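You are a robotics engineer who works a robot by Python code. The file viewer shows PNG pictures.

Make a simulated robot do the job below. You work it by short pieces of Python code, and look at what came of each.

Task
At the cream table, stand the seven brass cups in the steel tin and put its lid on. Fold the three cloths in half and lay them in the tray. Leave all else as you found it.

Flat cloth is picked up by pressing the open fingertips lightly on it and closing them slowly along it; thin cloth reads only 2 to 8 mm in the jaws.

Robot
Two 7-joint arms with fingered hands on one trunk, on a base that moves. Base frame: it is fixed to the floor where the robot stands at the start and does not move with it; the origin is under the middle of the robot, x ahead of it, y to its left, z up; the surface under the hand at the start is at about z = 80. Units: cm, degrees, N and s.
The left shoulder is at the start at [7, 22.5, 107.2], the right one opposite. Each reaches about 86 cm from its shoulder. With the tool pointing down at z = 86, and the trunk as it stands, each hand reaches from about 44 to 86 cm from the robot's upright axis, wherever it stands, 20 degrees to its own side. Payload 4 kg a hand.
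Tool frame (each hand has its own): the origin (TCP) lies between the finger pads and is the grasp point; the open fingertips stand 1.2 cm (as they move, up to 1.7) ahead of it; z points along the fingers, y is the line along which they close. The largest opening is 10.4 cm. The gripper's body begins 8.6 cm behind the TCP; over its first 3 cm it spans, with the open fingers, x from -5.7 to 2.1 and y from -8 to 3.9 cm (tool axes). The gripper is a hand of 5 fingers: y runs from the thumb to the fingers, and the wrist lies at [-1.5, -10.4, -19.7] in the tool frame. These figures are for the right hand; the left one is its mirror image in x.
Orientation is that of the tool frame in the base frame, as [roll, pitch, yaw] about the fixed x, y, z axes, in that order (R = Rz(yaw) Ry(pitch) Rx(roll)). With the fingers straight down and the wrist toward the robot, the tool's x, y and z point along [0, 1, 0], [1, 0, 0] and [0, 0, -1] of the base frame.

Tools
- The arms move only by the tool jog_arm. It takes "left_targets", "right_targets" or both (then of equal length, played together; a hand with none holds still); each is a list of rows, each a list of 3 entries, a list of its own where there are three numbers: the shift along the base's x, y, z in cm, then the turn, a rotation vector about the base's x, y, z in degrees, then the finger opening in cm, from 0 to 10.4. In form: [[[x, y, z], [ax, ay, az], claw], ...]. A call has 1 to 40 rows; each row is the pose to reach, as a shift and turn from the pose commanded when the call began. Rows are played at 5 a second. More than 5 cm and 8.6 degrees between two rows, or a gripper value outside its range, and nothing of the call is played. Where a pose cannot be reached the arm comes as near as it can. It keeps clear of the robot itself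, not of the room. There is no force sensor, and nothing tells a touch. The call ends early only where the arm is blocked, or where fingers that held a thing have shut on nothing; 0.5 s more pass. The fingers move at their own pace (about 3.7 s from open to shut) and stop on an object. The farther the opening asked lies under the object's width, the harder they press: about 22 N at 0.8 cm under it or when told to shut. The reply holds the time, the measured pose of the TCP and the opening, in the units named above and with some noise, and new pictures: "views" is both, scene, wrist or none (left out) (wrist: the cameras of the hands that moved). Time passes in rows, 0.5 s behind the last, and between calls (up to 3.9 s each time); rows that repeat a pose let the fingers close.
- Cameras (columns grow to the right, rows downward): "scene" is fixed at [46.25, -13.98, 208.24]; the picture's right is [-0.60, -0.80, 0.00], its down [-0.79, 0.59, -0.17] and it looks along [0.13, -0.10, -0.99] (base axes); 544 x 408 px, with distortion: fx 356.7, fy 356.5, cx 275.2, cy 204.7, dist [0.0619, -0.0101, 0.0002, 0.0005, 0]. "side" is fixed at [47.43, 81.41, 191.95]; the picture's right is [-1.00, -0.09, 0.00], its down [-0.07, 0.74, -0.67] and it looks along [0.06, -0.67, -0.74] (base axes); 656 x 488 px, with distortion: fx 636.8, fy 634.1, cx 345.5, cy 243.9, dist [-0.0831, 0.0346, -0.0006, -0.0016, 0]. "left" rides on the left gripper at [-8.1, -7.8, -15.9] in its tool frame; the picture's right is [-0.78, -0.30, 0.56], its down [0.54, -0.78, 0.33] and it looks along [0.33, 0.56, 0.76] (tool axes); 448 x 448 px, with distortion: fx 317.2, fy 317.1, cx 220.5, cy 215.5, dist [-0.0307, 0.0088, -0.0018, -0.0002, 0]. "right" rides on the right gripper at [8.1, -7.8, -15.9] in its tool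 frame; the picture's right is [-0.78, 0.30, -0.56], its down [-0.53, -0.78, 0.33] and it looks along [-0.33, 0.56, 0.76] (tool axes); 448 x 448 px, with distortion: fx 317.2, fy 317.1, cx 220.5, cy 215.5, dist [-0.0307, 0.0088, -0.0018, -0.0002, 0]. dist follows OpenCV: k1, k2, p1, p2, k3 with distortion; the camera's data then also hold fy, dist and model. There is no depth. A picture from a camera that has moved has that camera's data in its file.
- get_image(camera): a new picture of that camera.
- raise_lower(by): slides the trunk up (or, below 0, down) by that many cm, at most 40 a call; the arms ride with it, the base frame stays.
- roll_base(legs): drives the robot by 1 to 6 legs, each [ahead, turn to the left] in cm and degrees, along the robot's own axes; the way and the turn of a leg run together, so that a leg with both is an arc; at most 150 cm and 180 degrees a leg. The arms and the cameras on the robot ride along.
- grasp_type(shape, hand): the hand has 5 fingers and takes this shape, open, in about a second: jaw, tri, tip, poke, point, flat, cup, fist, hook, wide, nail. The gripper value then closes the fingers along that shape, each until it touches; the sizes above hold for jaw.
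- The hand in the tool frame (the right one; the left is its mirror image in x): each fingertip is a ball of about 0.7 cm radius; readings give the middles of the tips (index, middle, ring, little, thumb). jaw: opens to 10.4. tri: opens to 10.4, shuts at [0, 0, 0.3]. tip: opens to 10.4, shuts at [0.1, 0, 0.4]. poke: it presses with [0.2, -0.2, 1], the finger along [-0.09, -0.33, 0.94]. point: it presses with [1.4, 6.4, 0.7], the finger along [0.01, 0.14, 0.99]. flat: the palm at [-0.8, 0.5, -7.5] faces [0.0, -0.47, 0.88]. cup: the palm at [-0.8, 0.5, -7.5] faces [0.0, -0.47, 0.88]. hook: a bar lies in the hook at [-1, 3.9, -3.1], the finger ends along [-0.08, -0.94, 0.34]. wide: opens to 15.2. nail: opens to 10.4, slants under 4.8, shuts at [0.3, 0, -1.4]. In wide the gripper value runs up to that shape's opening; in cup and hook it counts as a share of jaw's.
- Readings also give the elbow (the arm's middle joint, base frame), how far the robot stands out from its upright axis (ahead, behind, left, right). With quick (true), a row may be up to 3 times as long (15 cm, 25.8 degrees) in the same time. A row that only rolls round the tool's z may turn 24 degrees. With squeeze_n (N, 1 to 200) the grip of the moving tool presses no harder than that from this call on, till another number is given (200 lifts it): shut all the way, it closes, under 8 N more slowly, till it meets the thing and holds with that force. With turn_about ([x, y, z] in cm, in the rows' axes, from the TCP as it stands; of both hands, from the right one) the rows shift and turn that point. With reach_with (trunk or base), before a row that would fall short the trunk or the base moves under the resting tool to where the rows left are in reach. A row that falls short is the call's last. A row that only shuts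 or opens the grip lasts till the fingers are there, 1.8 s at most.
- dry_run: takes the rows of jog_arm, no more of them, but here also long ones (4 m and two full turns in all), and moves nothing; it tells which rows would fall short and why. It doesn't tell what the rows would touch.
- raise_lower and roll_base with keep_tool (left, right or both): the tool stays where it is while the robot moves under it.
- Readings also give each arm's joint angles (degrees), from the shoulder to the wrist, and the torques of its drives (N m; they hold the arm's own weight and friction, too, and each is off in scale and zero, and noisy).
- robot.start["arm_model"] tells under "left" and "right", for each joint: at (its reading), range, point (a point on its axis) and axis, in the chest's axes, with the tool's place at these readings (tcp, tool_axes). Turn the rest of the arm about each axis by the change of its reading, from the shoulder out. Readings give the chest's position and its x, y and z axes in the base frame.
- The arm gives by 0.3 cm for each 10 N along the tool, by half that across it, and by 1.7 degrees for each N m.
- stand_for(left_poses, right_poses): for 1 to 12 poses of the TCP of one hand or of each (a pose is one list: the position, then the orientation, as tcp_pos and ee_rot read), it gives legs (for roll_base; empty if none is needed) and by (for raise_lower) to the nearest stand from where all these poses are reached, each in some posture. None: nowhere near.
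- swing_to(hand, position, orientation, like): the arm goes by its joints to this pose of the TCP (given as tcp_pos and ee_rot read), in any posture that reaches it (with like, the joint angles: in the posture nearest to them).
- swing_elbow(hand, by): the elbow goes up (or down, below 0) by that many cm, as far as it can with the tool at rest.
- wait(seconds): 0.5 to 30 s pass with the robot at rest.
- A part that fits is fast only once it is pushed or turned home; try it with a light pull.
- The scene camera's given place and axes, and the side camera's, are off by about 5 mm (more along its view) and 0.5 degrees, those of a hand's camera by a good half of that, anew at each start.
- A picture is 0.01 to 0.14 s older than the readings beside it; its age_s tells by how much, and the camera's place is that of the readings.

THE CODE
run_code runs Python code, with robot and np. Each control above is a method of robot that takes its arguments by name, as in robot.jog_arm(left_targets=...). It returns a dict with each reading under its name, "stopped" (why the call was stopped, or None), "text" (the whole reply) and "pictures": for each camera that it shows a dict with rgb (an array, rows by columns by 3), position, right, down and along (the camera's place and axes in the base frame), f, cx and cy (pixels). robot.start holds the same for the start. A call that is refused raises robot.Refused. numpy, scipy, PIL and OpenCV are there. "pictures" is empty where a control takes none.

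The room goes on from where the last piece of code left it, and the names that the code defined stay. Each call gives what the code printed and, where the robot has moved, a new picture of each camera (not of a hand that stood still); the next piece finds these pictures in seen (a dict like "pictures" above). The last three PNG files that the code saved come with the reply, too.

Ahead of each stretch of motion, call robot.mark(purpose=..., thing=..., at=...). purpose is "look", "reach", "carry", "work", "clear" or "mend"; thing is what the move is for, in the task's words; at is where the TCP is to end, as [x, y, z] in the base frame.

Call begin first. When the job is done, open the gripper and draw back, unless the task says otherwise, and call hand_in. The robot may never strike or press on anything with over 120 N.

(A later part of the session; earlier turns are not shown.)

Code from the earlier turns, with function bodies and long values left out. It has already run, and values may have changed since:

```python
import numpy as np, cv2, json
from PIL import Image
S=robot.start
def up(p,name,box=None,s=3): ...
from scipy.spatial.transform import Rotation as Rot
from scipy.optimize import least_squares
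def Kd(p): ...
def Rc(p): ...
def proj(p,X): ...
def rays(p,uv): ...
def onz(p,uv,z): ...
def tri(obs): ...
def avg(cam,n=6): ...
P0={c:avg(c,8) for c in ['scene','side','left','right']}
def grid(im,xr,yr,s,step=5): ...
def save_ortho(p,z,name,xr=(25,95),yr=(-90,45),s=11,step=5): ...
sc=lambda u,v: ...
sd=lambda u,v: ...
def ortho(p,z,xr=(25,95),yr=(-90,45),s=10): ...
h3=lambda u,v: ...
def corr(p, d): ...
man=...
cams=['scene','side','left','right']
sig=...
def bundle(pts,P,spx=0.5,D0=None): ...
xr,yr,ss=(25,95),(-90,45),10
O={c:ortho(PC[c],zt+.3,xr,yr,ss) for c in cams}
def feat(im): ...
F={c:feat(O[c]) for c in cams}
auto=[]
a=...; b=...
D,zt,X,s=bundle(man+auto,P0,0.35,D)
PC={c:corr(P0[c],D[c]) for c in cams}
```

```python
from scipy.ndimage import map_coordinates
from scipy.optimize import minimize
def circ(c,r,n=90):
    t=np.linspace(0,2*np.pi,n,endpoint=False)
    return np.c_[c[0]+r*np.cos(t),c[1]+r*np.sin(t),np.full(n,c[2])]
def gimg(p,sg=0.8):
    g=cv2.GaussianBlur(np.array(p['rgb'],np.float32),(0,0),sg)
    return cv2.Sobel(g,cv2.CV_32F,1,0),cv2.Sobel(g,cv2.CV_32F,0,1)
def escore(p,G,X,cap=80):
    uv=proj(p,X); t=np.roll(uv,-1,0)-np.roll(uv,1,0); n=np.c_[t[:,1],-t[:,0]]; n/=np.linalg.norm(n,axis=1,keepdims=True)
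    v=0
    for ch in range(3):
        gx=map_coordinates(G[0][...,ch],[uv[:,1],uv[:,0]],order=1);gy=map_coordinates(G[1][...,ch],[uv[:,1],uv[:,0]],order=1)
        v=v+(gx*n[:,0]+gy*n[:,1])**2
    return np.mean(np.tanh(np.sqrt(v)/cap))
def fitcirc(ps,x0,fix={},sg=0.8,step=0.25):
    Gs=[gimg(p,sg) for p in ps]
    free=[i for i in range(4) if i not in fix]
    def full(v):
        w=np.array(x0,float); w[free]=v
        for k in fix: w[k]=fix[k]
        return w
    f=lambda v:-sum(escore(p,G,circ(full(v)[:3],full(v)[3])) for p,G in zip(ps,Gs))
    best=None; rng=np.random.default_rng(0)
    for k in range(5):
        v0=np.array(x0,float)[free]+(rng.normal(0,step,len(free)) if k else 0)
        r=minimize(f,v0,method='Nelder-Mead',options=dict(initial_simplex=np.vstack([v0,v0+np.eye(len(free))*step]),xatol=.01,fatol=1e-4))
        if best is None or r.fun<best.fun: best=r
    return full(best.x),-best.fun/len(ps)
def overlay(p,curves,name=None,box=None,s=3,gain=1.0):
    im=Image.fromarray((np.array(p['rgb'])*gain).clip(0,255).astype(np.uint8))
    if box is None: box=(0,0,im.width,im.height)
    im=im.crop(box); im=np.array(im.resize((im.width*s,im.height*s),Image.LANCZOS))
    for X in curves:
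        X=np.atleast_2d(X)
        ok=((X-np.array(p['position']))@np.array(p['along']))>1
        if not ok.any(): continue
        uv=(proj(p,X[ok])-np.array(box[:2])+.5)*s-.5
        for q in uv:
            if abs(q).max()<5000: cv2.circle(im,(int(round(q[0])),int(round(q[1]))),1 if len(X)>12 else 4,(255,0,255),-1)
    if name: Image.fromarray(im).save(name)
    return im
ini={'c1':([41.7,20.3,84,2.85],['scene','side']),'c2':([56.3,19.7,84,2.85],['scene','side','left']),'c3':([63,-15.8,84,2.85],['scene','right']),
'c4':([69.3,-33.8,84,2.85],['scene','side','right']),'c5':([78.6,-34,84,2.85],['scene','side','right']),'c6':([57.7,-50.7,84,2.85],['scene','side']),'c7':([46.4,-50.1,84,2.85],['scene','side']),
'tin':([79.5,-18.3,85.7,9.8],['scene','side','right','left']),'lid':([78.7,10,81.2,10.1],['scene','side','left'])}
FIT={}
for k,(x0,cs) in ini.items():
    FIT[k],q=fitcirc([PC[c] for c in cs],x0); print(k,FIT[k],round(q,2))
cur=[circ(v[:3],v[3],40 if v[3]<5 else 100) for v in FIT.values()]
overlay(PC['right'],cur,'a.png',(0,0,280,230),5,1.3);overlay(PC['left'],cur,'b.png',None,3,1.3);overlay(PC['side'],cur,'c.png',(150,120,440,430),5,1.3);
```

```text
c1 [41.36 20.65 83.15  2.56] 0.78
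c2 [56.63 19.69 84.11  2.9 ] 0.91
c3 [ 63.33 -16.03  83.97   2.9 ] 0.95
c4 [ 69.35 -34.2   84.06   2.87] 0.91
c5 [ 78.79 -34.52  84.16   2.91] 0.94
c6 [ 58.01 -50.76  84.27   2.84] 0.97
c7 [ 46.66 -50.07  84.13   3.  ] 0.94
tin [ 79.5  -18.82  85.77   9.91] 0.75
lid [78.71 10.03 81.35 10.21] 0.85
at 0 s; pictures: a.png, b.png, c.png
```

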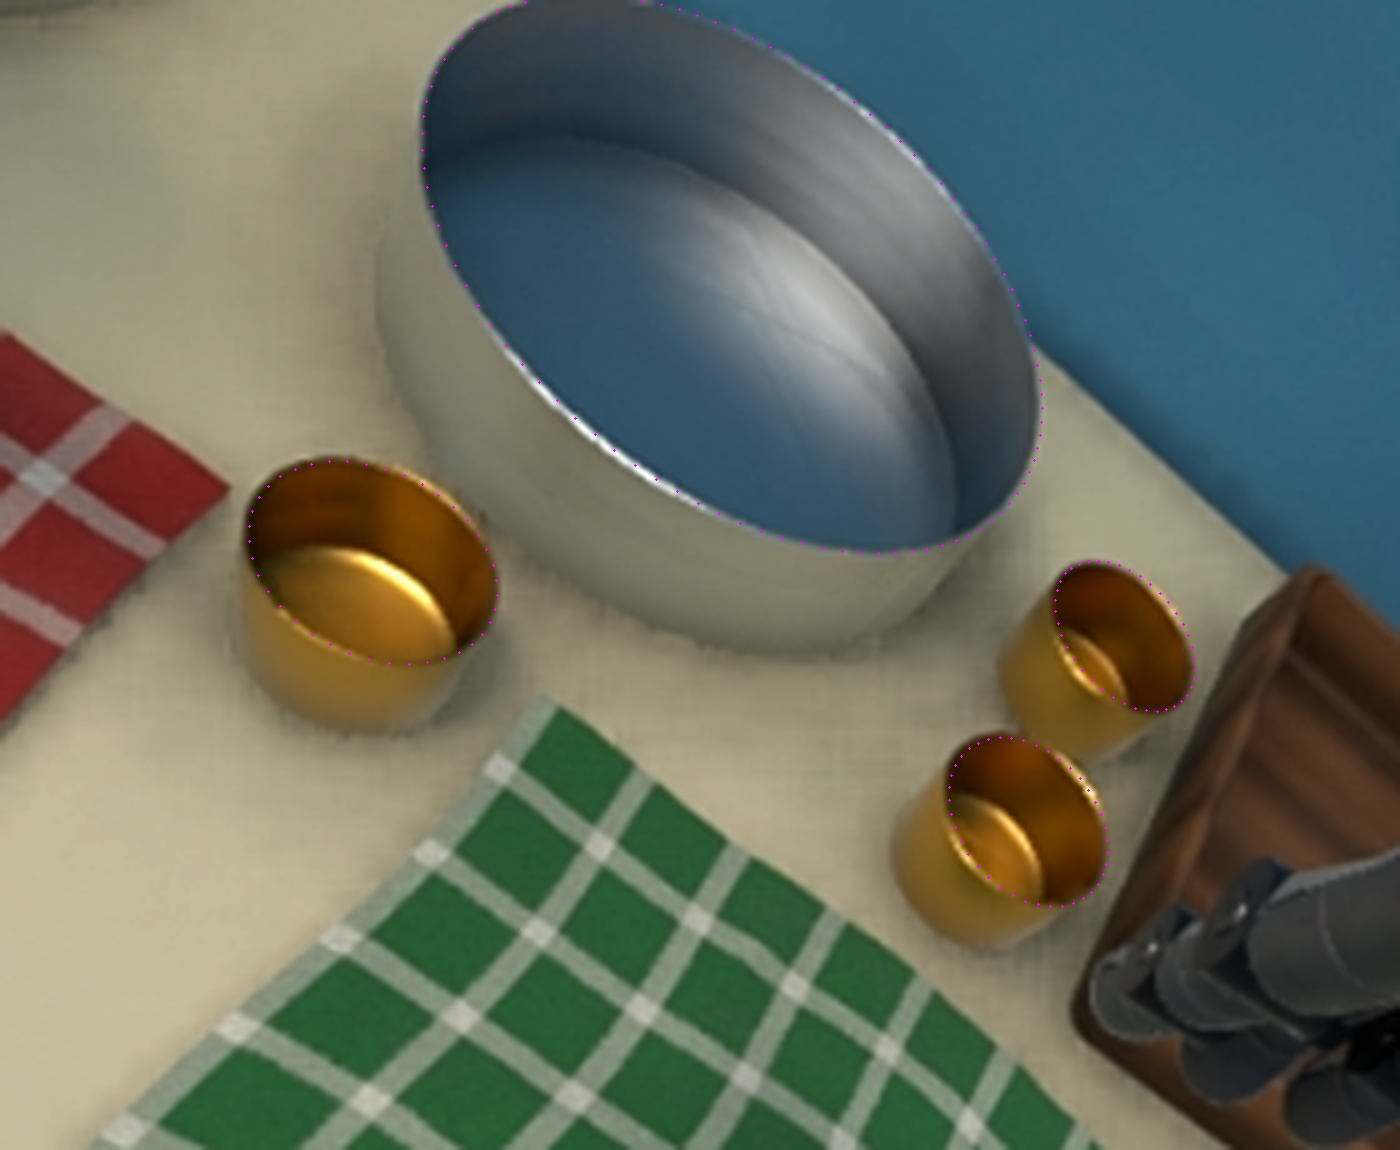

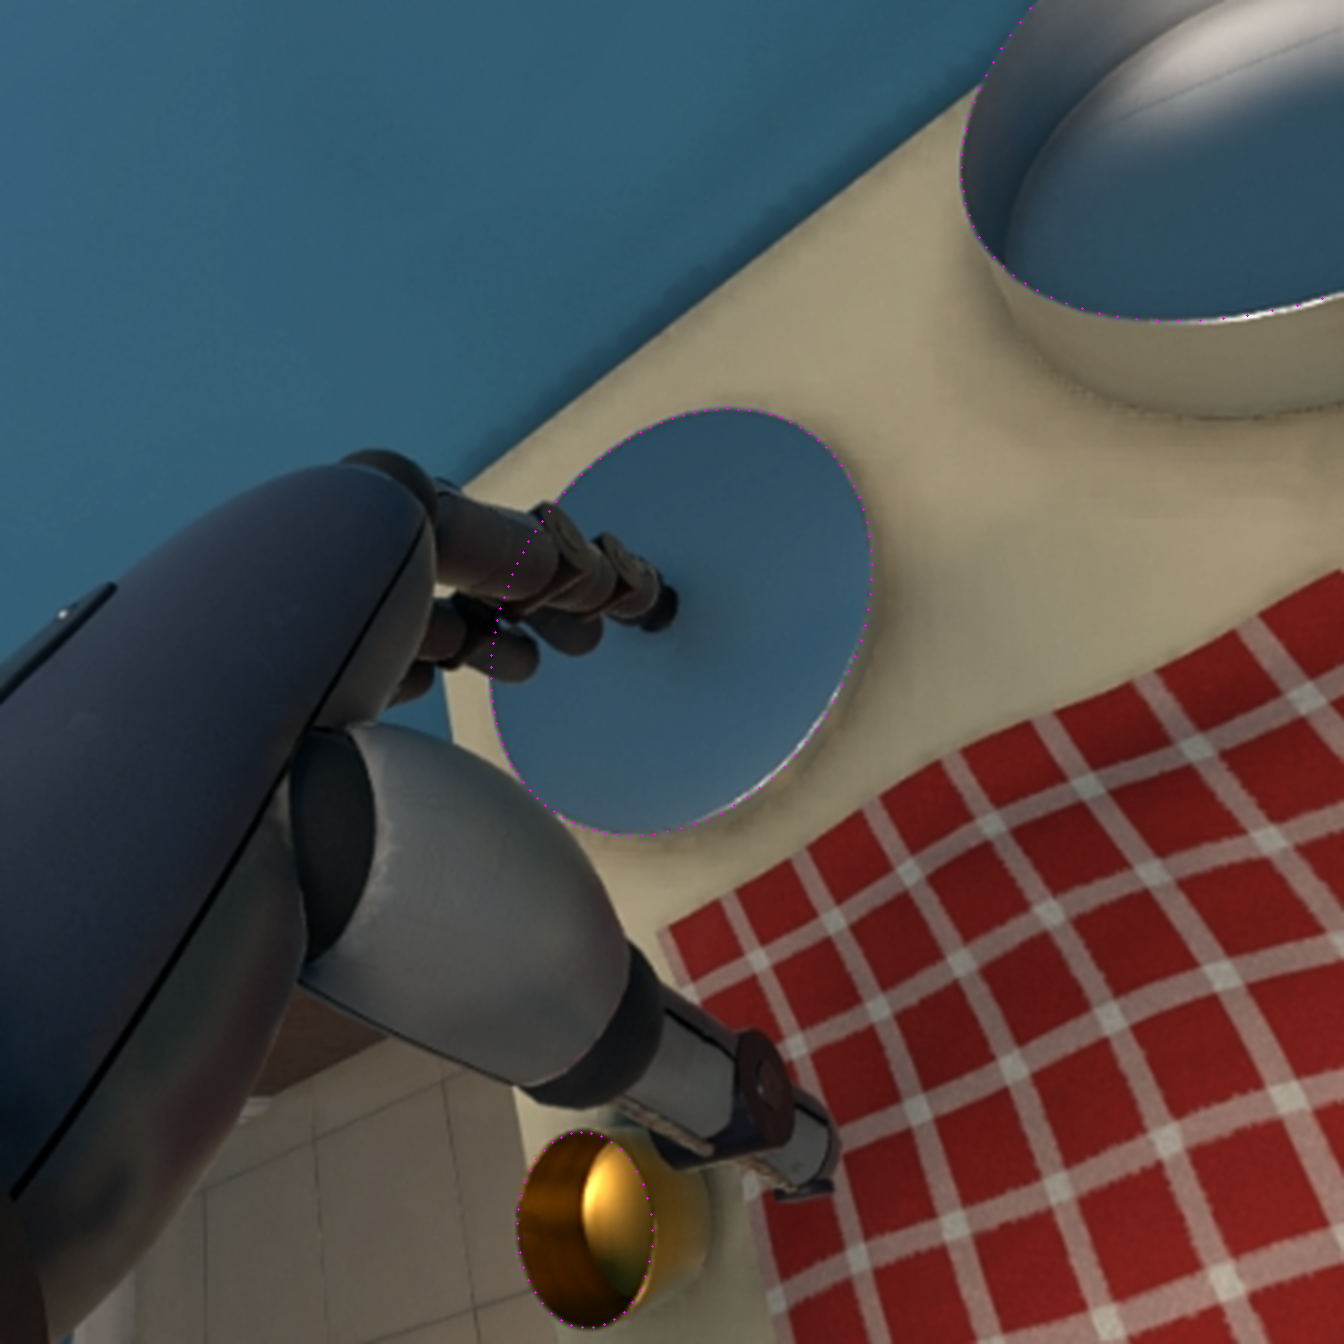

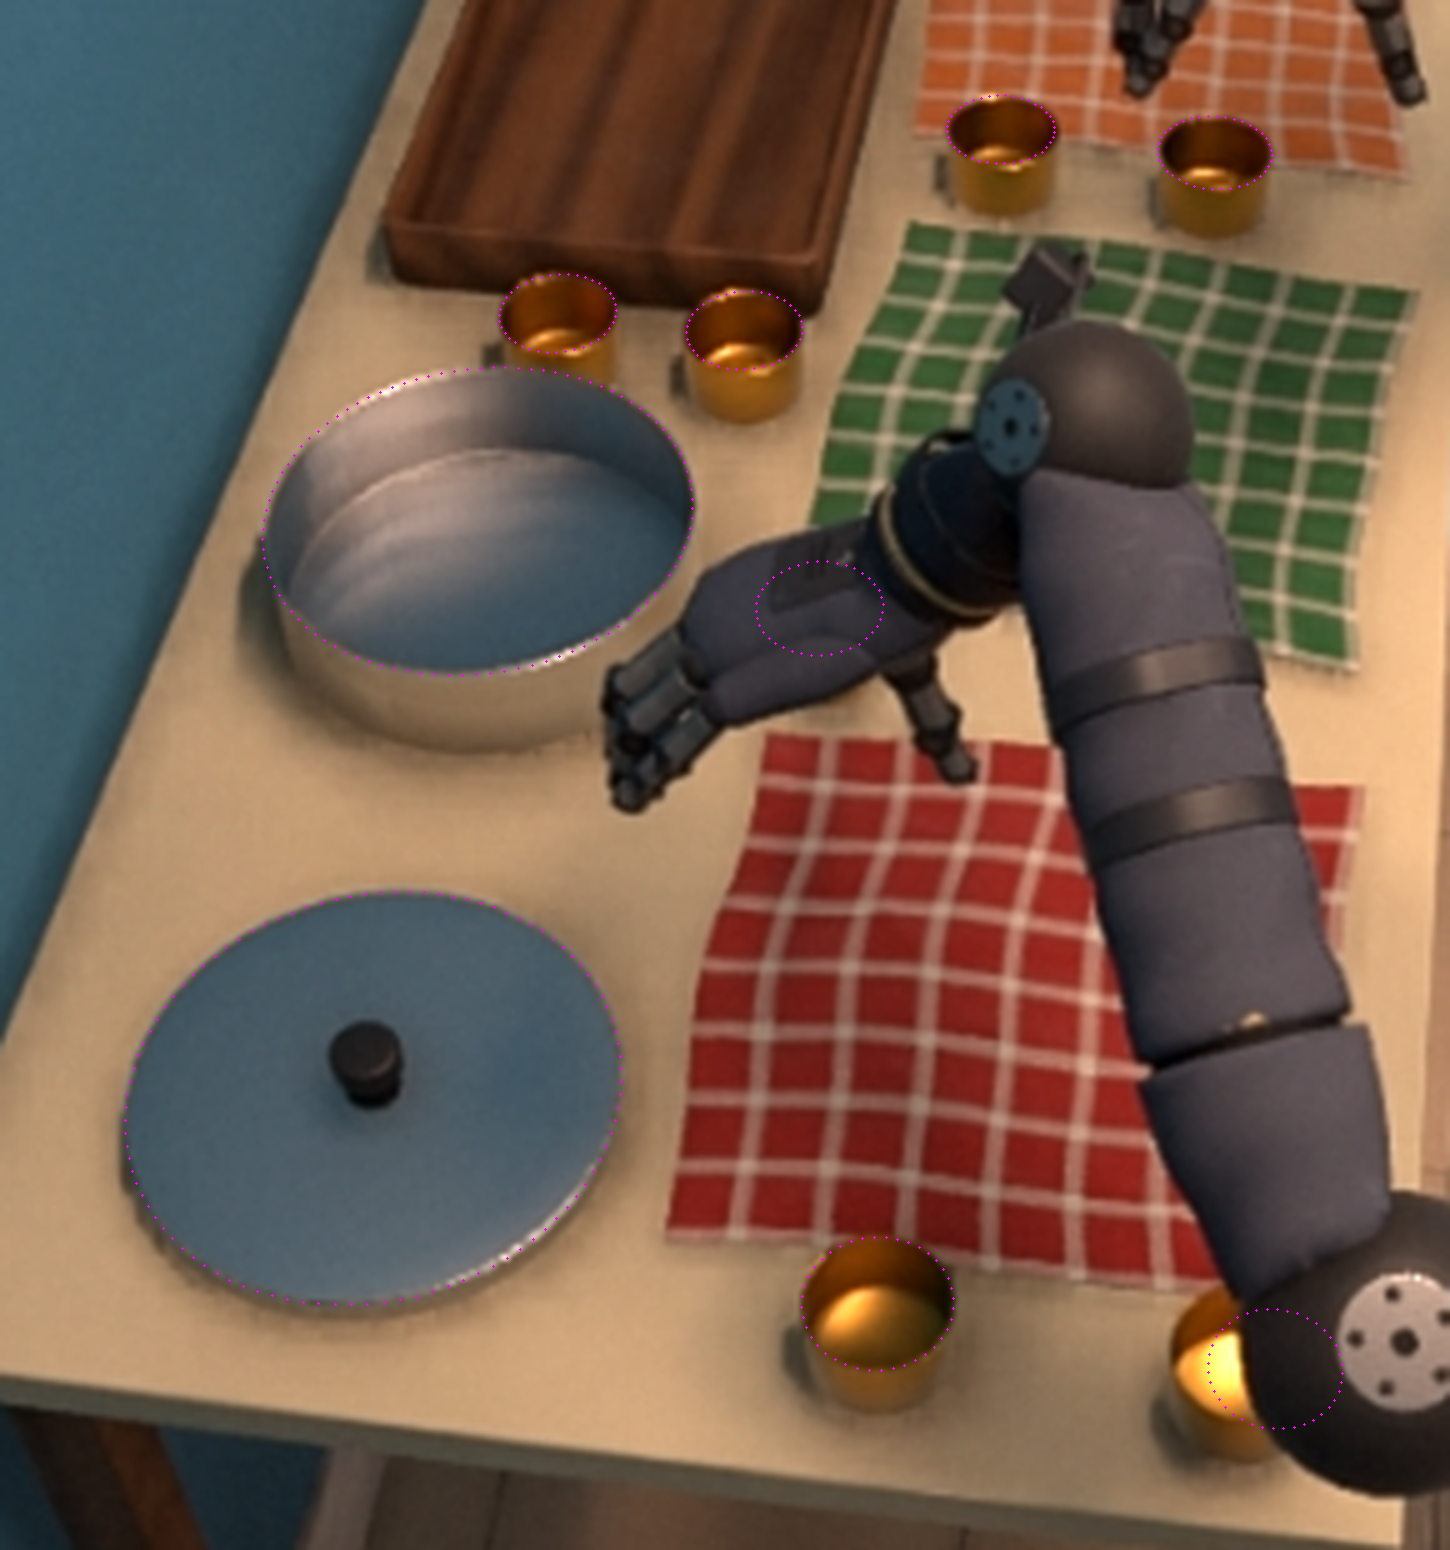

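```python
AM=S['arm_model']
def rodr(a,t):
    K=np.array([[0,-a[2],a[1]],[a[2],0,-a[0]],[-a[1],a[0],0]]); return np.eye(3)+np.sin(t)*K+(1-np.cos(t))*K@K
_M={h:dict(at=np.array(AM[h]['at']),rng=np.array(AM[h]['range']),P=np.array(AM[h]['point']),A=np.array(AM[h]['axis'])/np.linalg.norm(AM[h]['axis'],axis=1,keepdims=True),tcp=np.array(AM[h]['tcp']),R=np.array(AM[h]['tool_axes']).T) for h in ['left','right']}
def fk(h,q):
    m=_M[h];R=np.eye(3);t=np.zeros(3);Ps=[];As=[]
    for i in range(7):
        Ps.append(R@m['P'][i]+t);As.append(R@m['A'][i])
        Ri=rodr(m['A'][i],np.radians(q[i]-m['at'][i])); t=t+R@(m['P'][i]-Ri@m['P'][i]); R=R@Ri
    return R@m['tcp']+t,R@m['R'],np.array(Ps),np.array(As)
def ik(h,p,R,q0,it=60):
    m=_M[h];q=np.array(q0,float)
    for k in range(it):
        t,Rt,Ps,As=fk(h,q)
        e=np.r_[p-t,20*Rot.from_matrix(R@Rt.T).as_rotvec()]
        if np.linalg.norm(e)<0.03: break
        J=np.vstack([np.cross(As,t-Ps).T,20*As.T])
        mid=m['rng'].mean(1);w=(m['rng'][:,1]-m['rng'][:,0])/2
        W=np.diag(1/(1+20*np.abs((q-mid)/w)**8))
        dq=W@J.T@np.linalg.solve(J@W@J.T+1.0*np.eye(6),e)
        dq*=min(1,0.4/np.abs(dq).max())
        q=np.clip(q+np.degrees(dq),m['rng'][:,0],m['rng'][:,1])
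    return q,np.linalg.norm(e),Ps
R0=np.array([[0,1,0],[1,0,0],[0,0,-1.]]).T
def Rz(a): return Rot.from_euler('z',a,degrees=True).as_matrix()
def Ry(a): return Rot.from_euler('y',a,degrees=True).as_matrix()
def Rx(a): return Rot.from_euler('x',a,degrees=True).as_matrix()
def ori(yaw=0,tilt=0,roll=0):
    # tilt>0: fingers point forward
    return Rz(yaw)@Ry(-tilt)@Rx(roll)@R0
def tochest(b,p,R):
    Rb=Rz(b[2]); return Rb.T@(np.array(p,float)-np.array([b[0],b[1],107.2+b[3]])),Rb.T@R
def check(b,h,p,R,verbose=True,name=''):
    pc,Rc_=tochest(b,p,R); s=1 if h=='left' else -1
    seeds=[_M[h]['at'],[60,40,-50,90,-60*(-s),60*(-s),-90*(-s)]]
    best=None
    for q0 in seeds:
        q,e,Ps=ik(h,pc,Rc_,q0); mg=np.minimum(q-_M[h]['rng'][:,0],_M[h]['rng'][:,1]-q)
        if best is None or (e>0.1,-mg.min())<(best[1]>0.1,-best[2].min()): best=(q,e,mg,Ps)
    q,e,mg,Ps=best
    d=np.linalg.norm(Ps[5]-Ps[1])
    if verbose: print(f'{name:10s}{h:6s} err {e:.1f} d {d:.0f} margin {mg.min():.0f}@{mg.argmin()+1}',np.round(q),'elbow',np.round(Ps[3]))
    return q,e,mg
TIN=np.array([79.5,-18.8])
ringp=lambda th,r=6.45:TIN+r*np.array([np.cos(np.radians(th)),np.sin(np.radians(th))])
b=(13,-27,0,8)
for n,h,p,y in [('c1','left',(42.7,20.3),0),('c2','left',(56.6,19.7),0),('c3','left',(63.3,-16),-30),('lid','left',(78.7,10),0),('tin','left',TIN,0),('-150','left',ringp(-150),-60),('-90','left',ringp(-90),0),('-30','left',ringp(-30),60),('30','left',ringp(30),-60),
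  ('c7','right',(46.6,-50),30),('c6','right',(58,-50.8),30),('c5','right',(78.8,-34.5),0),('150','right',ringp(150),60),('90','right',ringp(90),0),('30','right',ringp(30),-60),('-30','right',ringp(-30),60)]:
    check(b,h,[p[0],p[1],83.5],ori(y),name=n)
for hd,lst in [(0,[('red',52,14,-8),('green',50.5,-21,-43),('orange',49.5,-56,-79),('tray',82,-46,-69)]),(20,[('red',52,14,-8)]),(-20,[('orange',49.5,-56,-79),('tray',82,-46,-69)])]:
    print('heading',hd)
    for n,x,yl,yr_ in lst:
        check((13,-27,hd,8),'left',[x,yl,81.5],ori(0),name=n);check((13,-27,hd,8),'right',[x,yr_,81.5],ori(0),name=n)
```

```text
c1        left   err 0.0 d 31 margin 15@4 [ 44. 118. -89. 129.  37. -13.  55.] elbow [-2. 53. 10.]
c2        left   err 0.0 d 39 margin 31@4 [ 34.  97. -61. 113.  60. -30.  37.] elbow [ 7. 55.  2.]
c3        left   err 0.0 d 37 margin 28@4 [ 34.  36. -44. 116.  37. -77.  24.] elbow [ 24.  41. -22.]
lid       left   err 0.0 d 52 margin 61@6 [ 59.  53. -63.  78.  57. -54.  27.] elbow [ 26.  48. -10.]
tin       left   err 0.0 d 52 margin 46@2 [ 68.  23. -77.  78.  38. -69.  59.] elbow [ 36.  33. -11.]
-150      left   err 0.0 d 52 margin 51@2 [ 64.  28. -70.  79.  76. -57. -16.] elbow [ 34.  36. -12.]
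-90       left   err 0.0 d 54 margin 36@2 [ 70.  13. -79.  72.  37. -70.  63.] elbow [ 38.  28. -11.]
-30       left   err 0.7 d 64 margin 3@2 [ 77. -20. -76.   7.  33. -79.  94.] elbow [37.  9. -6.]
30        left   err 0.0 d 62 margin 32@4 [ 66.   9. -39.  34.  68. -68. -53.] elbow [ 38.  27. -12.]
c7        right  err 1.1 d 24 margin 0@4 [  21.   85.  -53.  144. -145.   47. -135.] elbow [ 10. -55.  -4.]
c6        right  err 0.0 d 33 margin 17@7 [  34.   69.  -51.  125. -127.   54. -155.] elbow [ 15. -53. -10.]
c5        right  err 0.0 d 52 margin 28@5 [  76.   23.  -90.   80. -136.   65. -113.] elbow [ 37. -34.  -7.]
150       right  err 2.5 d 56 margin 0@7 [  84.    4. -104.   64.  -90.   37. -172.] elbow [ 40. -23.  -4.]
90        right  err 0.0 d 62 margin 6@2 [  79.  -17.  -98.   38. -127.   61. -112.] elbow [ 37. -11.  -6.]
30        right  err 15.9 d 64 margin 0@2 [  77.  -23.  -88.   17. -140.   82.  -71.] elbow [36. -8. -6.]
-30       right  err 14.4 d 62 margin 0@7 [  76.   -1.  -80.   34.  -90.   47. -172.] elbow [ 39. -20.  -8.]
heading 0
red       left   err 0.0 d 33 margin 18@4 [ 32.  99. -67. 126.  34. -32.  63.] elbow [ 6. 55.  3.]
red       right  err 0.0 d 48 margin 9@2 [  67.  -14.  -98.   91. -148.   99.  -75.] elbow [ 36. -13. -13.]
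green     left   err 0.0 d 29 margin 10@4 [  51.   32.  -86.  134.   16. -103.   90.] elbow [ 30.  38. -18.]
green     right  err 0.0 d 25 margin 2@5 [  56.   55.  -91.  141. -162.   87.  -91.] elbow [ 24. -48. -12.]
orange    left   err 9.5 d 55 margin 0@2 [  54.  -23.  -90.   71.   17. -101.   93.] elbow [ 31.   8. -17.]
orange    right  err 0.0 d 39 margin 23@7 [  31.  107.  -73.  112. -115.   11. -149.] elbow [  3. -55.   7.]
tray      left   err 10.8 d 64 margin 0@2 [ 74. -23. -90.  11.  47. -51.  57.] elbow [35.  8. -8.]
tray      right  err 0.0 d 57 margin 3@7 [  62.   49.  -65.   60. -114.   47. -169.] elbow [ 28. -46. -10.]
heading 20
red       left   err 0.0 d 38 margin 29@4 [ 22.  52. -30. 115.  45. -66.  20.] elbow [ 16.  48. -19.]
red       right  err 0.0 d 41 margin 14@6 [  78.    4. -105.  107. -136.  101.  -54.] elbow [ 39. -23.  -7.]
heading -20
orange    left   err 0.0 d 50 margin 8@6 [  64.  -11.  -91.   85.   30. -107.  111.] elbow [ 36.  14. -14.]
orange    right  err 0.0 d 43 margin 3@7 [  41.   74.  -57.  103. -112.   42. -169.] elbow [ 15. -54.  -7.]
tray      left   err 0.0 d 59 margin 30@2 [ 70.   7. -79.  54.  34. -72.  73.] elbow [ 38.  24. -11.]
tray      right  err 4.5 d 63 margin 0@7 [  78.   11.  -92.   26.  -90.   39. -172.] elbow [ 39. -27.  -7.]
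at 0 s; pictures: none, as the robot has not moved
```

```python
robot.mark(purpose='reach',thing='brass cups',at=[46.6,-50.1,83.5])
r=robot.grasp_type(shape='tip',hand='right')
r=robot.grasp_type(shape='tip',hand='left')
print(r['text'])
```

```text
time: 1.8
left_tcp_pos: [60.93, 4.07, 97.95]
left_ee_rot: [180.0, 0.0, 90.0]
left_finger_gap: 10.32
left_shape: tip
left_fingertips: [[-0.11, 5.74, 0.28], [0.86, -0.44, -4.2], [2.5, -0.82, -4.96], [3.62, -0.95, -5.5], [-0.02, -5.96, 0.25]]
left_joint angles: [81.3, 17.2, -59.2, 90.8, 46.1, -100.7, 57.1]
left_joint torques: [16.23, 0.84, 6.87, 1.28, -1.01, 0.05, -0.14]
left_elbow: [38.8, 30.6, 103.4]
right_tcp_pos: [44.4, -31.64, 103.67]
right_ee_rot: [179.9, 0.0, 90.0]
right_finger_gap: 10.39
right_shape: tip
right_fingertips: [[-0.03, 5.75, 0.25], [-0.96, -0.42, -4.74], [-2.49, -0.72, -5.46], [-3.7, -0.68, -6.27], [0.01, -5.97, 0.13]]
right_joint angles: [79.3, 73.5, -42.9, 125.0, -99.7, 97.3, -134.4]
right_joint torques: [10.63, 0.38, 5.53, -1.25, -0.51, -0.46, 0.06]
right_elbow: [17.8, -53.7, 106.7]
trunk travel left (down, up): [-56.7, 37.3]
robot x, y, heading: [-0.45, -0.28, 0.0]
stands out: [68.0, 27.0, 38.0, 61.0]
chest position: [0.02, -0.02, 107.2]
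chest axes: [[1.0, 0.0, -0.0001], [0.0, 1.0, 0.0001], [0.0001, -0.0001, 1.0]]
at 2 s; pictures: scene, side
```

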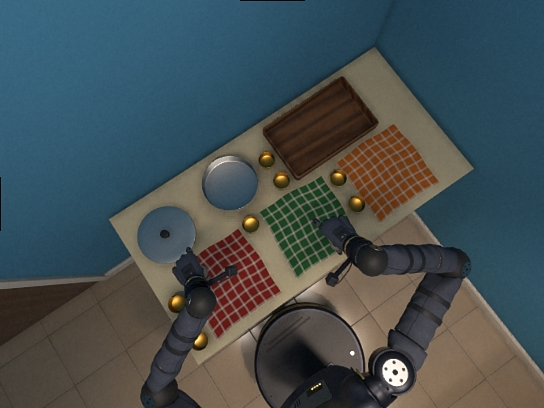

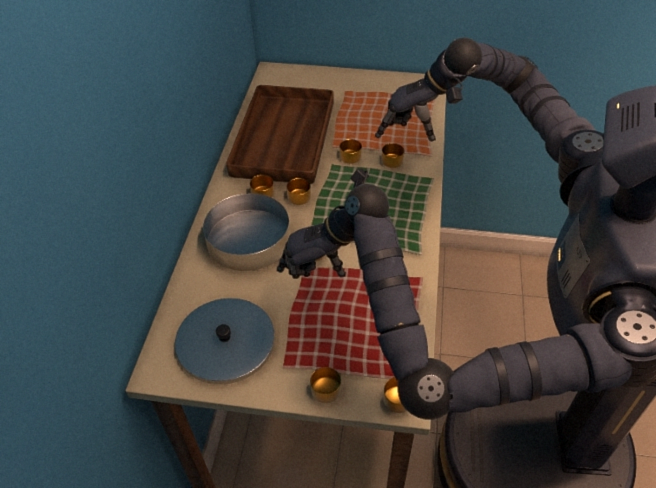

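```python
def cam(c,n=4):
    return corr(avg(c,n),D[c])
def pose(r,h):
    return np.array(r[h+'_tcp_pos'],float),Rot.from_euler('xyz',r[h+'_ee_rot'],degrees=True).as_matrix()
ps={c:cam(c,6) for c in cams}
def tips(r,h):
    p,R=pose(r,h); return p+np.array(r[h+'_fingertips'])@R.T
overlay(ps['side'],[tips(r,'left'),tips(r,'right')],'a.png',(260,70,450,300),7,1.8)
overlay(ps['right'],[tips(r,'right')],'b.png',(130,120,380,420),5,1.8)
overlay(ps['left'],[tips(r,'left')],'c.png',(70,120,320,420),5,1.8);
```

```text
at 2 s; pictures: a.png, b.png, c.png
```

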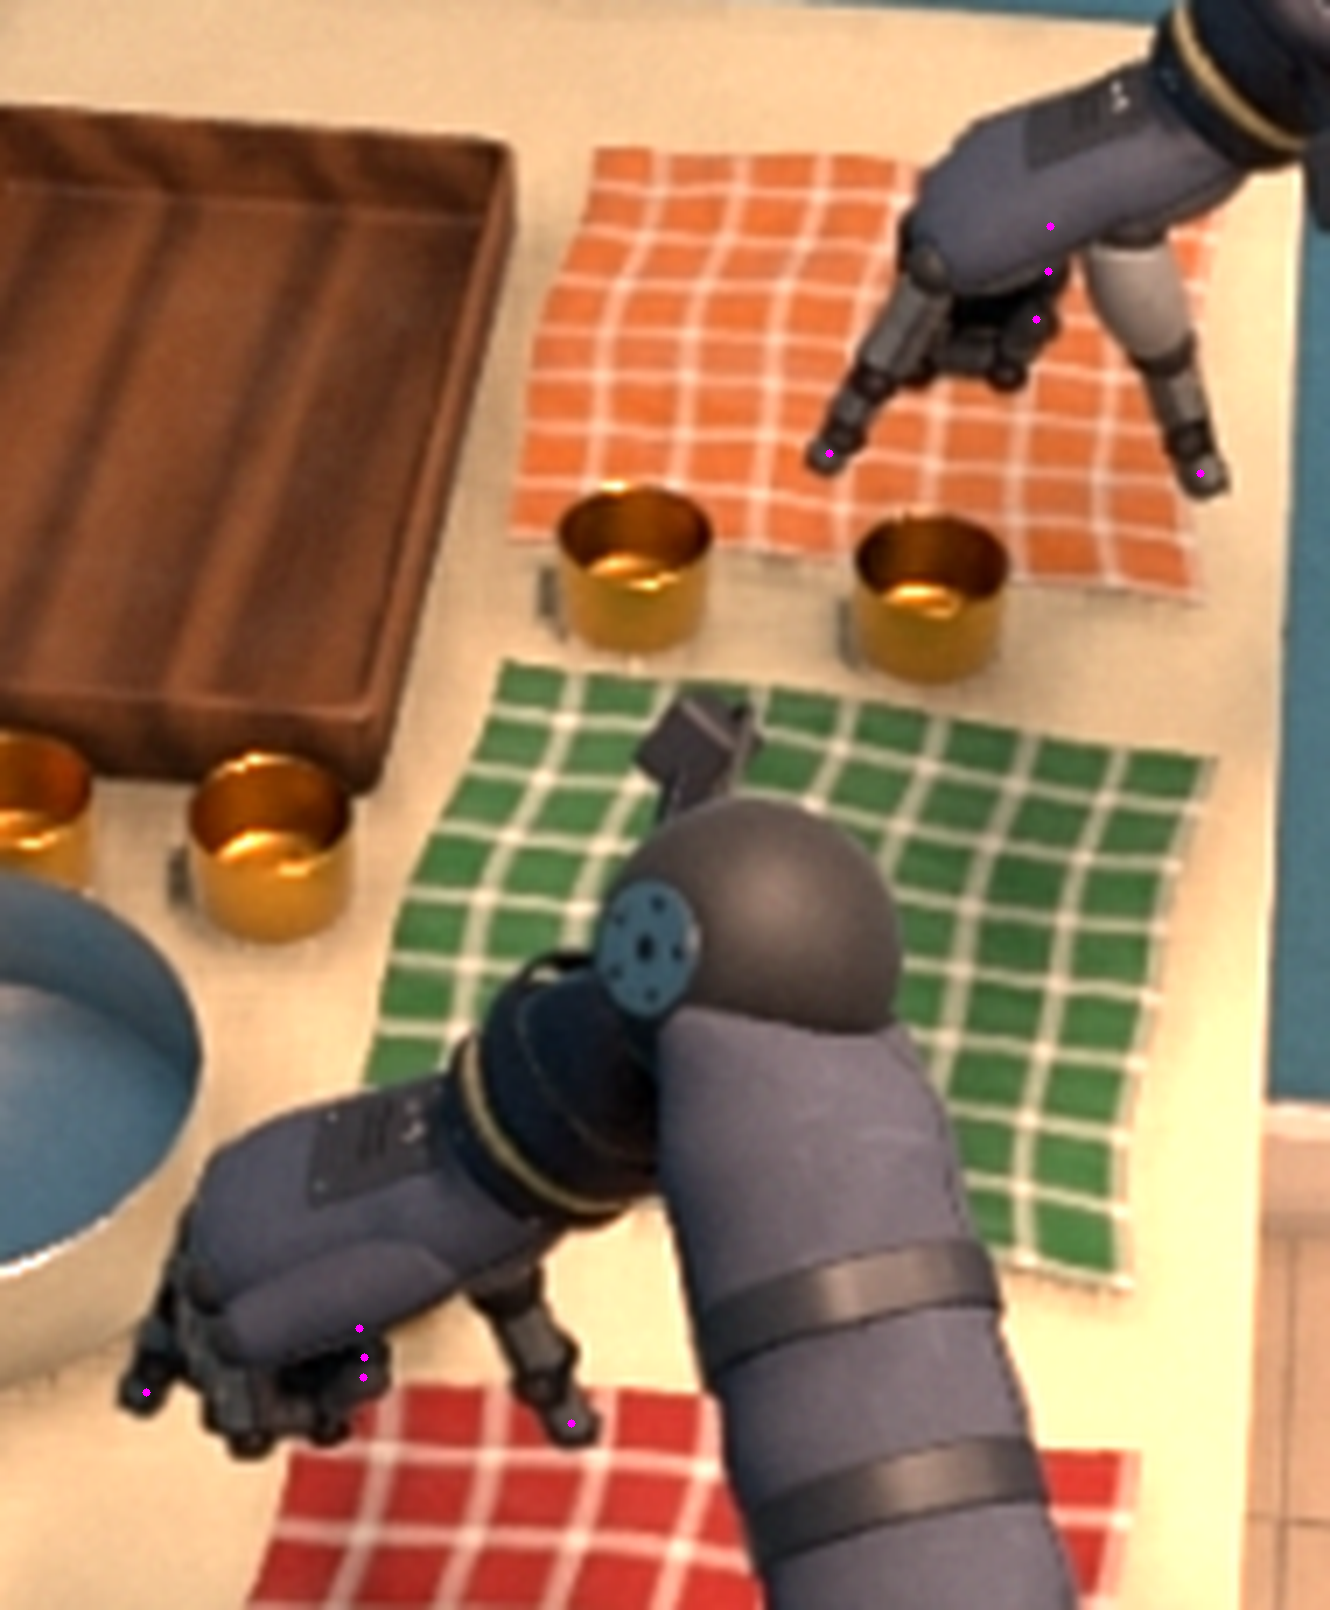

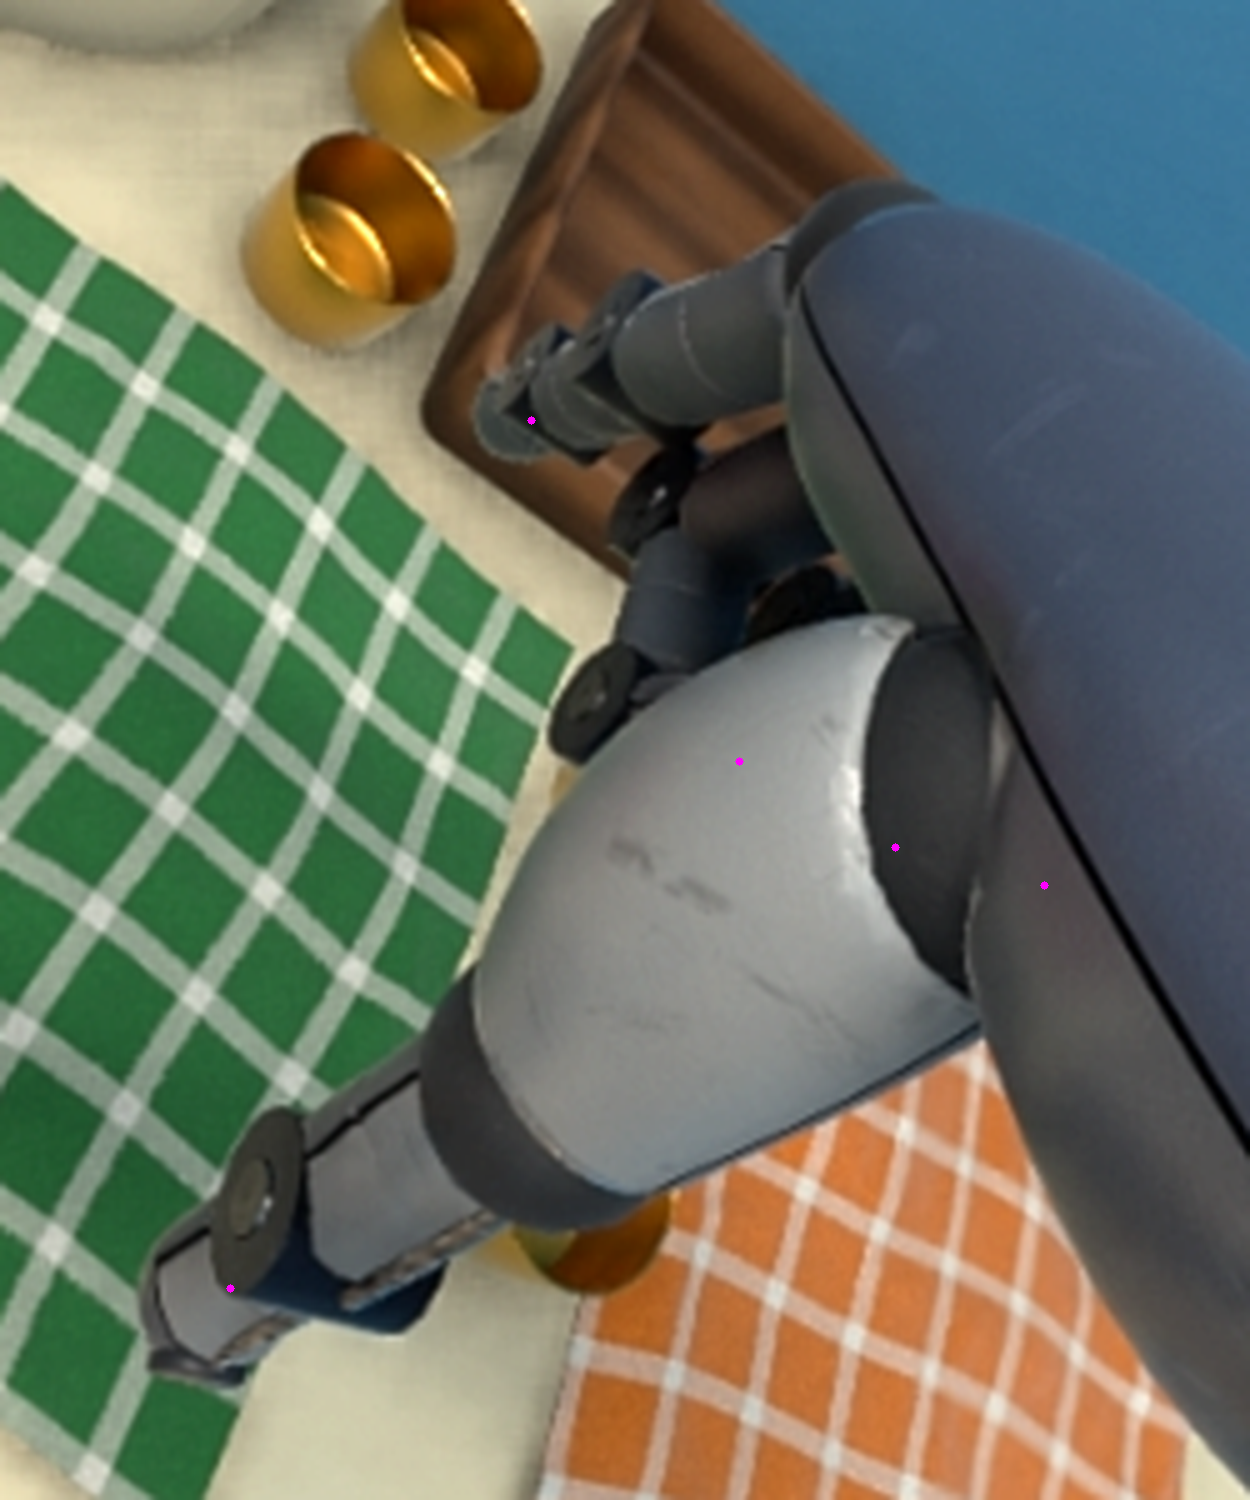

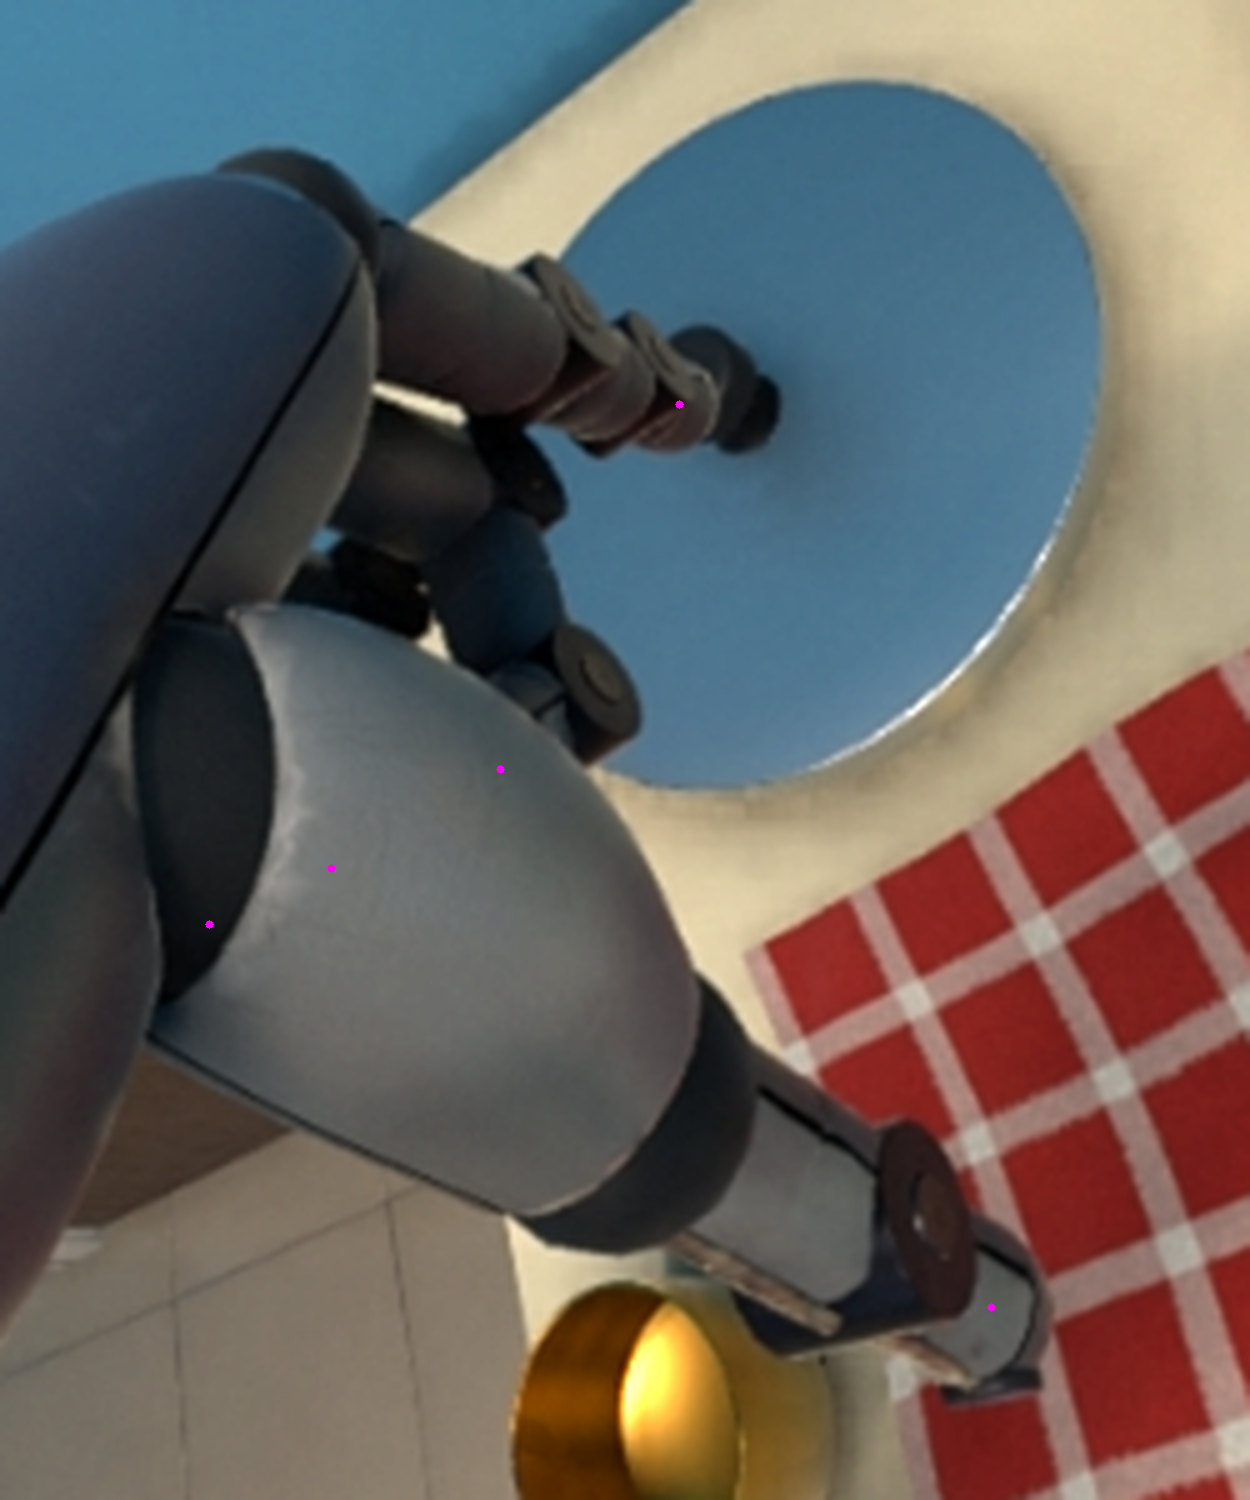

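```python
QL=np.array([60,40,-60,90,50,-70,50.])
pl,Rl,_,_=fk('left',QL); Mi=np.diag([1,-1,1.])
for cand in [[60,40,-60,90,50,-70,50],[60,40,-60,90,-130,70,-130],[60,40,-60,90,50,-70,-50]]:
    pr,Rr,_,_=fk('right',cand); print(cand,pr,Mi@pl)
def check(b,h,p,R,verbose=True,name=''):
    pc,Rc_=tochest(b,p,R)
    best=None
    for q0 in [QL,[40,80,-60,120,50,-40,40]]:
        q,e,Ps=ik(h,pc,Rc_,q0); mg=np.minimum(q-_M[h]['rng'][:,0],_M[h]['rng'][:,1]-q)
        if best is None or (e>0.1,-mg.min())<(best[1]>0.1,-best[2].min()): best=(q,e,mg,Ps)
    q,e,mg,Ps=best
    d=np.linalg.norm(Ps[5]-Ps[1])
    if verbose: print(f'{name:7s}{h:6s} err {e:.1f} d {d:.0f} margin {mg.min():.0f}@{mg.argmin()+1}',np.round(q),'elbow',np.round(Ps[3]))
    return q,e,mg
for b in [(15,-24,0,11)]:
  print(b)
  for n,h,p,y in [('c1','left',(42.7,20.3),0),('c2','left',(56.6,19.7),0),('c3','left',(63.3,-16),-30),('lid','left',(78.7,10),0),('tin','left',TIN,0),('210','left',ringp(-150),-60),('270','left',ringp(-90),0),('90','left',ringp(90),0),('30','left',ringp(30),-60),
  ('c7','right',(46.6,-50),60),('c6','right',(58,-50.8),60),('c5','right',(78.8,-34.5),0),('150','right',ringp(150),60),('90','right',ringp(90),0),('270','right',ringp(270),0),('330','right',ringp(-30),60),('tin','right',TIN,30)]:
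    check(b,h,[p[0],p[1],83.5],ori(y),name=n)
  for hd,lst in [(-8,[('green',50.5,-21,-43)]),(20,[('red',52,14,-8)]),(-30,[('orange',49.5,-56,-79),('tray',82,-46,-69),('tray',72,-46,-69)])]:
    print('heading',hd)
    for n,x,yl,yr_ in lst:
        check((b[0],b[1],hd,b[3]),'left',[x,yl,81.5],ori(0),name=n);check((b[0],b[1],hd,b[3]),'right',[x,yr_,81.5],ori(0),name=n)
```

```text
[60, 40, -60, 90, 50, -70, 50] [ 63.38 -18.61 -28.25] [ 63.37 -18.64 -28.26]
[60, 40, -60, 90, -130, 70, -130] [ 63.38 -18.61 -28.25] [ 63.37 -18.64 -28.26]
[60, 40, -60, 90, 50, -70, -50] [ 65.33 -24.13 -27.75] [ 63.37 -18.64 -28.26]
(15, -24, 0, 11)
c1     left   err 0.0 d 30 margin 12@4 [ 44. 115. -96. 132.   3. -18.  84.] elbow [-2. 53.  9.]
c2     left   err 0.0 d 36 margin 26@4 [ 29.  96. -62. 118.  42. -29.  54.] elbow [ 7. 56.  2.]
c3     left   err 0.0 d 37 margin 28@4 [ 46.  40. -67. 116.  34. -68.  41.] elbow [ 27.  42. -18.]
lid    left   err 0.0 d 50 margin 60@4 [ 52.  52. -60.  84.  49. -54.  33.] elbow [ 25.  47. -12.]
tin    left   err 0.0 d 52 margin 42@2 [ 60.  19. -72.  79.  30. -72.  60.] elbow [ 35.  31. -15.]
210    left   err 0.0 d 51 margin 48@2 [ 61.  25. -71.  81.  70. -54. -11.] elbow [ 34.  35. -14.]
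270    left   err 0.0 d 54 margin 32@2 [ 62.   9. -74.  72.  28. -73.  63.] elbow [ 36.  26. -15.]
90     left   err 0.0 d 50 margin 46@6 [ 59.  27. -69.  84.  32. -69.  56.] elbow [ 33.  36. -15.]
30     left   err 0.0 d 61 margin 37@2 [ 67.  14. -65.  42.  87. -57. -45.] elbow [ 37.  29. -12.]
c7     right  err 0.0 d 29 margin 10@4 [ 32.  91. -69. 134.  77. -28. -21.] elbow [  8. -56.  -1.]
c6     right  err 0.0 d 38 margin 30@4 [ 41.  75. -63. 114.  90. -43. -31.] elbow [ 14. -54.  -7.]
c5     right  err 0.0 d 50 margin 44@6 [ 59.  27. -70.  85.  31. -71.  58.] elbow [ 33. -36. -15.]
150    right  err 0.0 d 55 margin 33@2 [ 63.  10. -74.  71.  64. -54.  -4.] elbow [ 37. -26. -14.]
90     right  err 0.0 d 59 margin 14@2 [ 65.  -9. -76.  52.  27. -70.  65.] elbow [ 37. -15. -13.]
270    right  err 0.0 d 53 margin 36@2 [ 61.  13. -73.  75.  29. -73.  62.] elbow [ 36. -28. -15.]
330    right  err 0.0 d 63 margin 23@2 [ 69.  -0. -66.  31.  82. -54. -41.] elbow [ 38. -21. -11.]
tin    right  err 0.0 d 56 margin 31@2 [ 63.   8. -72.  67.  43. -57.  29.] elbow [ 37. -25. -14.]
heading -8
green  left   err 0.0 d 28 margin 8@6 [  44.   33.  -88.  135.    8. -107.   97.] elbow [ 27.  39. -21.]
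green  right  err 0.0 d 27 margin 7@4 [ 32.  50. -69. 137.  12. -82.  70.] elbow [ 19. -47. -19.]
heading 20
red    left   err 0.0 d 36 margin 25@4 [ 40.  63. -64. 119.  38. -53.  41.] elbow [ 18.  51. -12.]
red    right  err 0.0 d 39 margin 2@6 [  53.   10.  -89.  112.   18. -113.  109.] elbow [ 33. -26. -20.]
heading -30
orange left   err 0.0 d 50 margin 4@6 [  54.   -7.  -84.   85.   19. -111.  110.] elbow [ 33.  17. -19.]
orange right  err 0.0 d 48 margin 53@4 [ 48.  59. -62.  91.  71. -44.  -2.] elbow [ 21. -50. -12.]
tray   left   err 0.0 d 56 margin 37@6 [ 61.  17. -69.  65.  24. -78.  77.] elbow [ 35.  30. -15.]
tray   right  err 3.2 d 64 margin 0@4 [ 74. -10. -67.   2.  84. -35. -32.] elbow [ 38. -18.  -9.]
tray   left   err 0.0 d 50 margin 23@6 [ 57.  19. -73.  85.  22. -92.  89.] elbow [ 34.  32. -17.]
tray   right  err 0.0 d 59 margin 41@2 [ 63.  18. -66.  52.  61. -48.  -0.] elbow [ 36. -31. -14.]
at 2 s; pictures: none, as the robot has not moved
```

```python
LOG=[]
def brief(r):
    global last; last=r
    print('t',r['time'],'stopped',r['stopped'],'chest',r['chest position'],'hd',round(np.degrees(np.arctan2(r['chest axes'][0][1],r['chest axes'][0][0])),1))
    for h in ['left','right']:
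        print(' ',h,r[h+'_tcp_pos'],r[h+'_ee_rot'],'gap',r[h+'_finger_gap'],'q',r[h+'_joint angles'],'elb',r[h+'_elbow'])
robot.mark(purpose='reach',thing='brass cups',at=[46.6,-50.1,92])
r=robot.raise_lower(by=11); brief(r)
r=robot.roll_base(legs=[[3,-62],[22.6,0],[3,62]]); brief(r); print(r['text'])
```

```text
t 3.7 stopped None chest [0.03, -0.02, 118.05] hd 0.0
  left [60.94, 4.11, 108.87] [180.0, 0.0, 90.0] gap 10.4 q [81.4, 17.2, -59.2, 90.8, 46.3, -100.7, 57.1] elb [38.8, 30.6, 114.3]
  right [44.42, -31.66, 114.56] [-180.0, 0.0, 90.0] gap 10.4 q [80.2, 73.6, -43.9, 124.9, -99.5, 97.1, -134.4] elb [17.7, -53.8, 117.7]
t 11.0 stopped None chest [15.65, -23.16, 118.05] hd -0.4
  left [76.63, -19.5, 108.93] [-180.0, 0.0, 89.5] gap 10.4 q [81.4, 17.1, -59.1, 90.7, 46.2, -100.7, 56.9] elb [54.7, 7.2, 114.3]
  right [59.8, -55.11, 114.64] [179.9, -0.1, 89.5] gap 10.4 q [80.2, 73.5, -43.7, 124.9, -99.5, 97.2, -134.3] elb [33.0, -77.0, 117.7]
time: 11.0
left_tcp_pos: [76.63, -19.5, 108.93]
left_ee_rot: [-180.0, 0.0, 89.5]
left_finger_gap: 10.4
left_shape: tip
left_fingertips: [[0.03, 5.78, 0.22], [0.92, -0.37, -4.71], [2.45, -0.71, -5.54], [3.61, -0.73, -6.1], [0.02, -6.02, 0.18]]
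left_joint angles: [81.4, 17.1, -59.1, 90.7, 46.2, -100.7, 56.9]
left_joint torques: [16.12, 0.51, 6.76, 1.4, -1.04, -0.02, -0.13]
left_elbow: [54.7, 7.2, 114.3]
right_tcp_pos: [59.8, -55.11, 114.64]
right_ee_rot: [179.9, -0.1, 89.5]
right_finger_gap: 10.4
right_shape: tip
right_fingertips: [[-0.03, 5.75, 0.25], [-0.96, -0.42, -4.74], [-2.49, -0.72, -5.46], [-3.7, -0.68, -6.27], [0.01, -5.97, 0.13]]
right_joint angles: [80.2, 73.5, -43.7, 124.9, -99.5, 97.2, -134.3]
right_joint torques: [9.82, 0.81, 5.47, -1.14, -0.48, -0.53, 0.05]
right_elbow: [33.0, -77.0, 117.7]
trunk travel left (down, up): [-67.6, 26.4]
robot x, y, heading: [15.65, -23.25, -0.3]
stands out: [68.0, 27.0, 38.0, 61.0]
chest position: [15.65, -23.16, 118.05]
chest axes: [[1.0, -0.0075, 0.0], [0.0075, 1.0, 0.0006], [0.0, -0.0006, 1.0]]
at 11 s; pictures: scene, right, left, side
```

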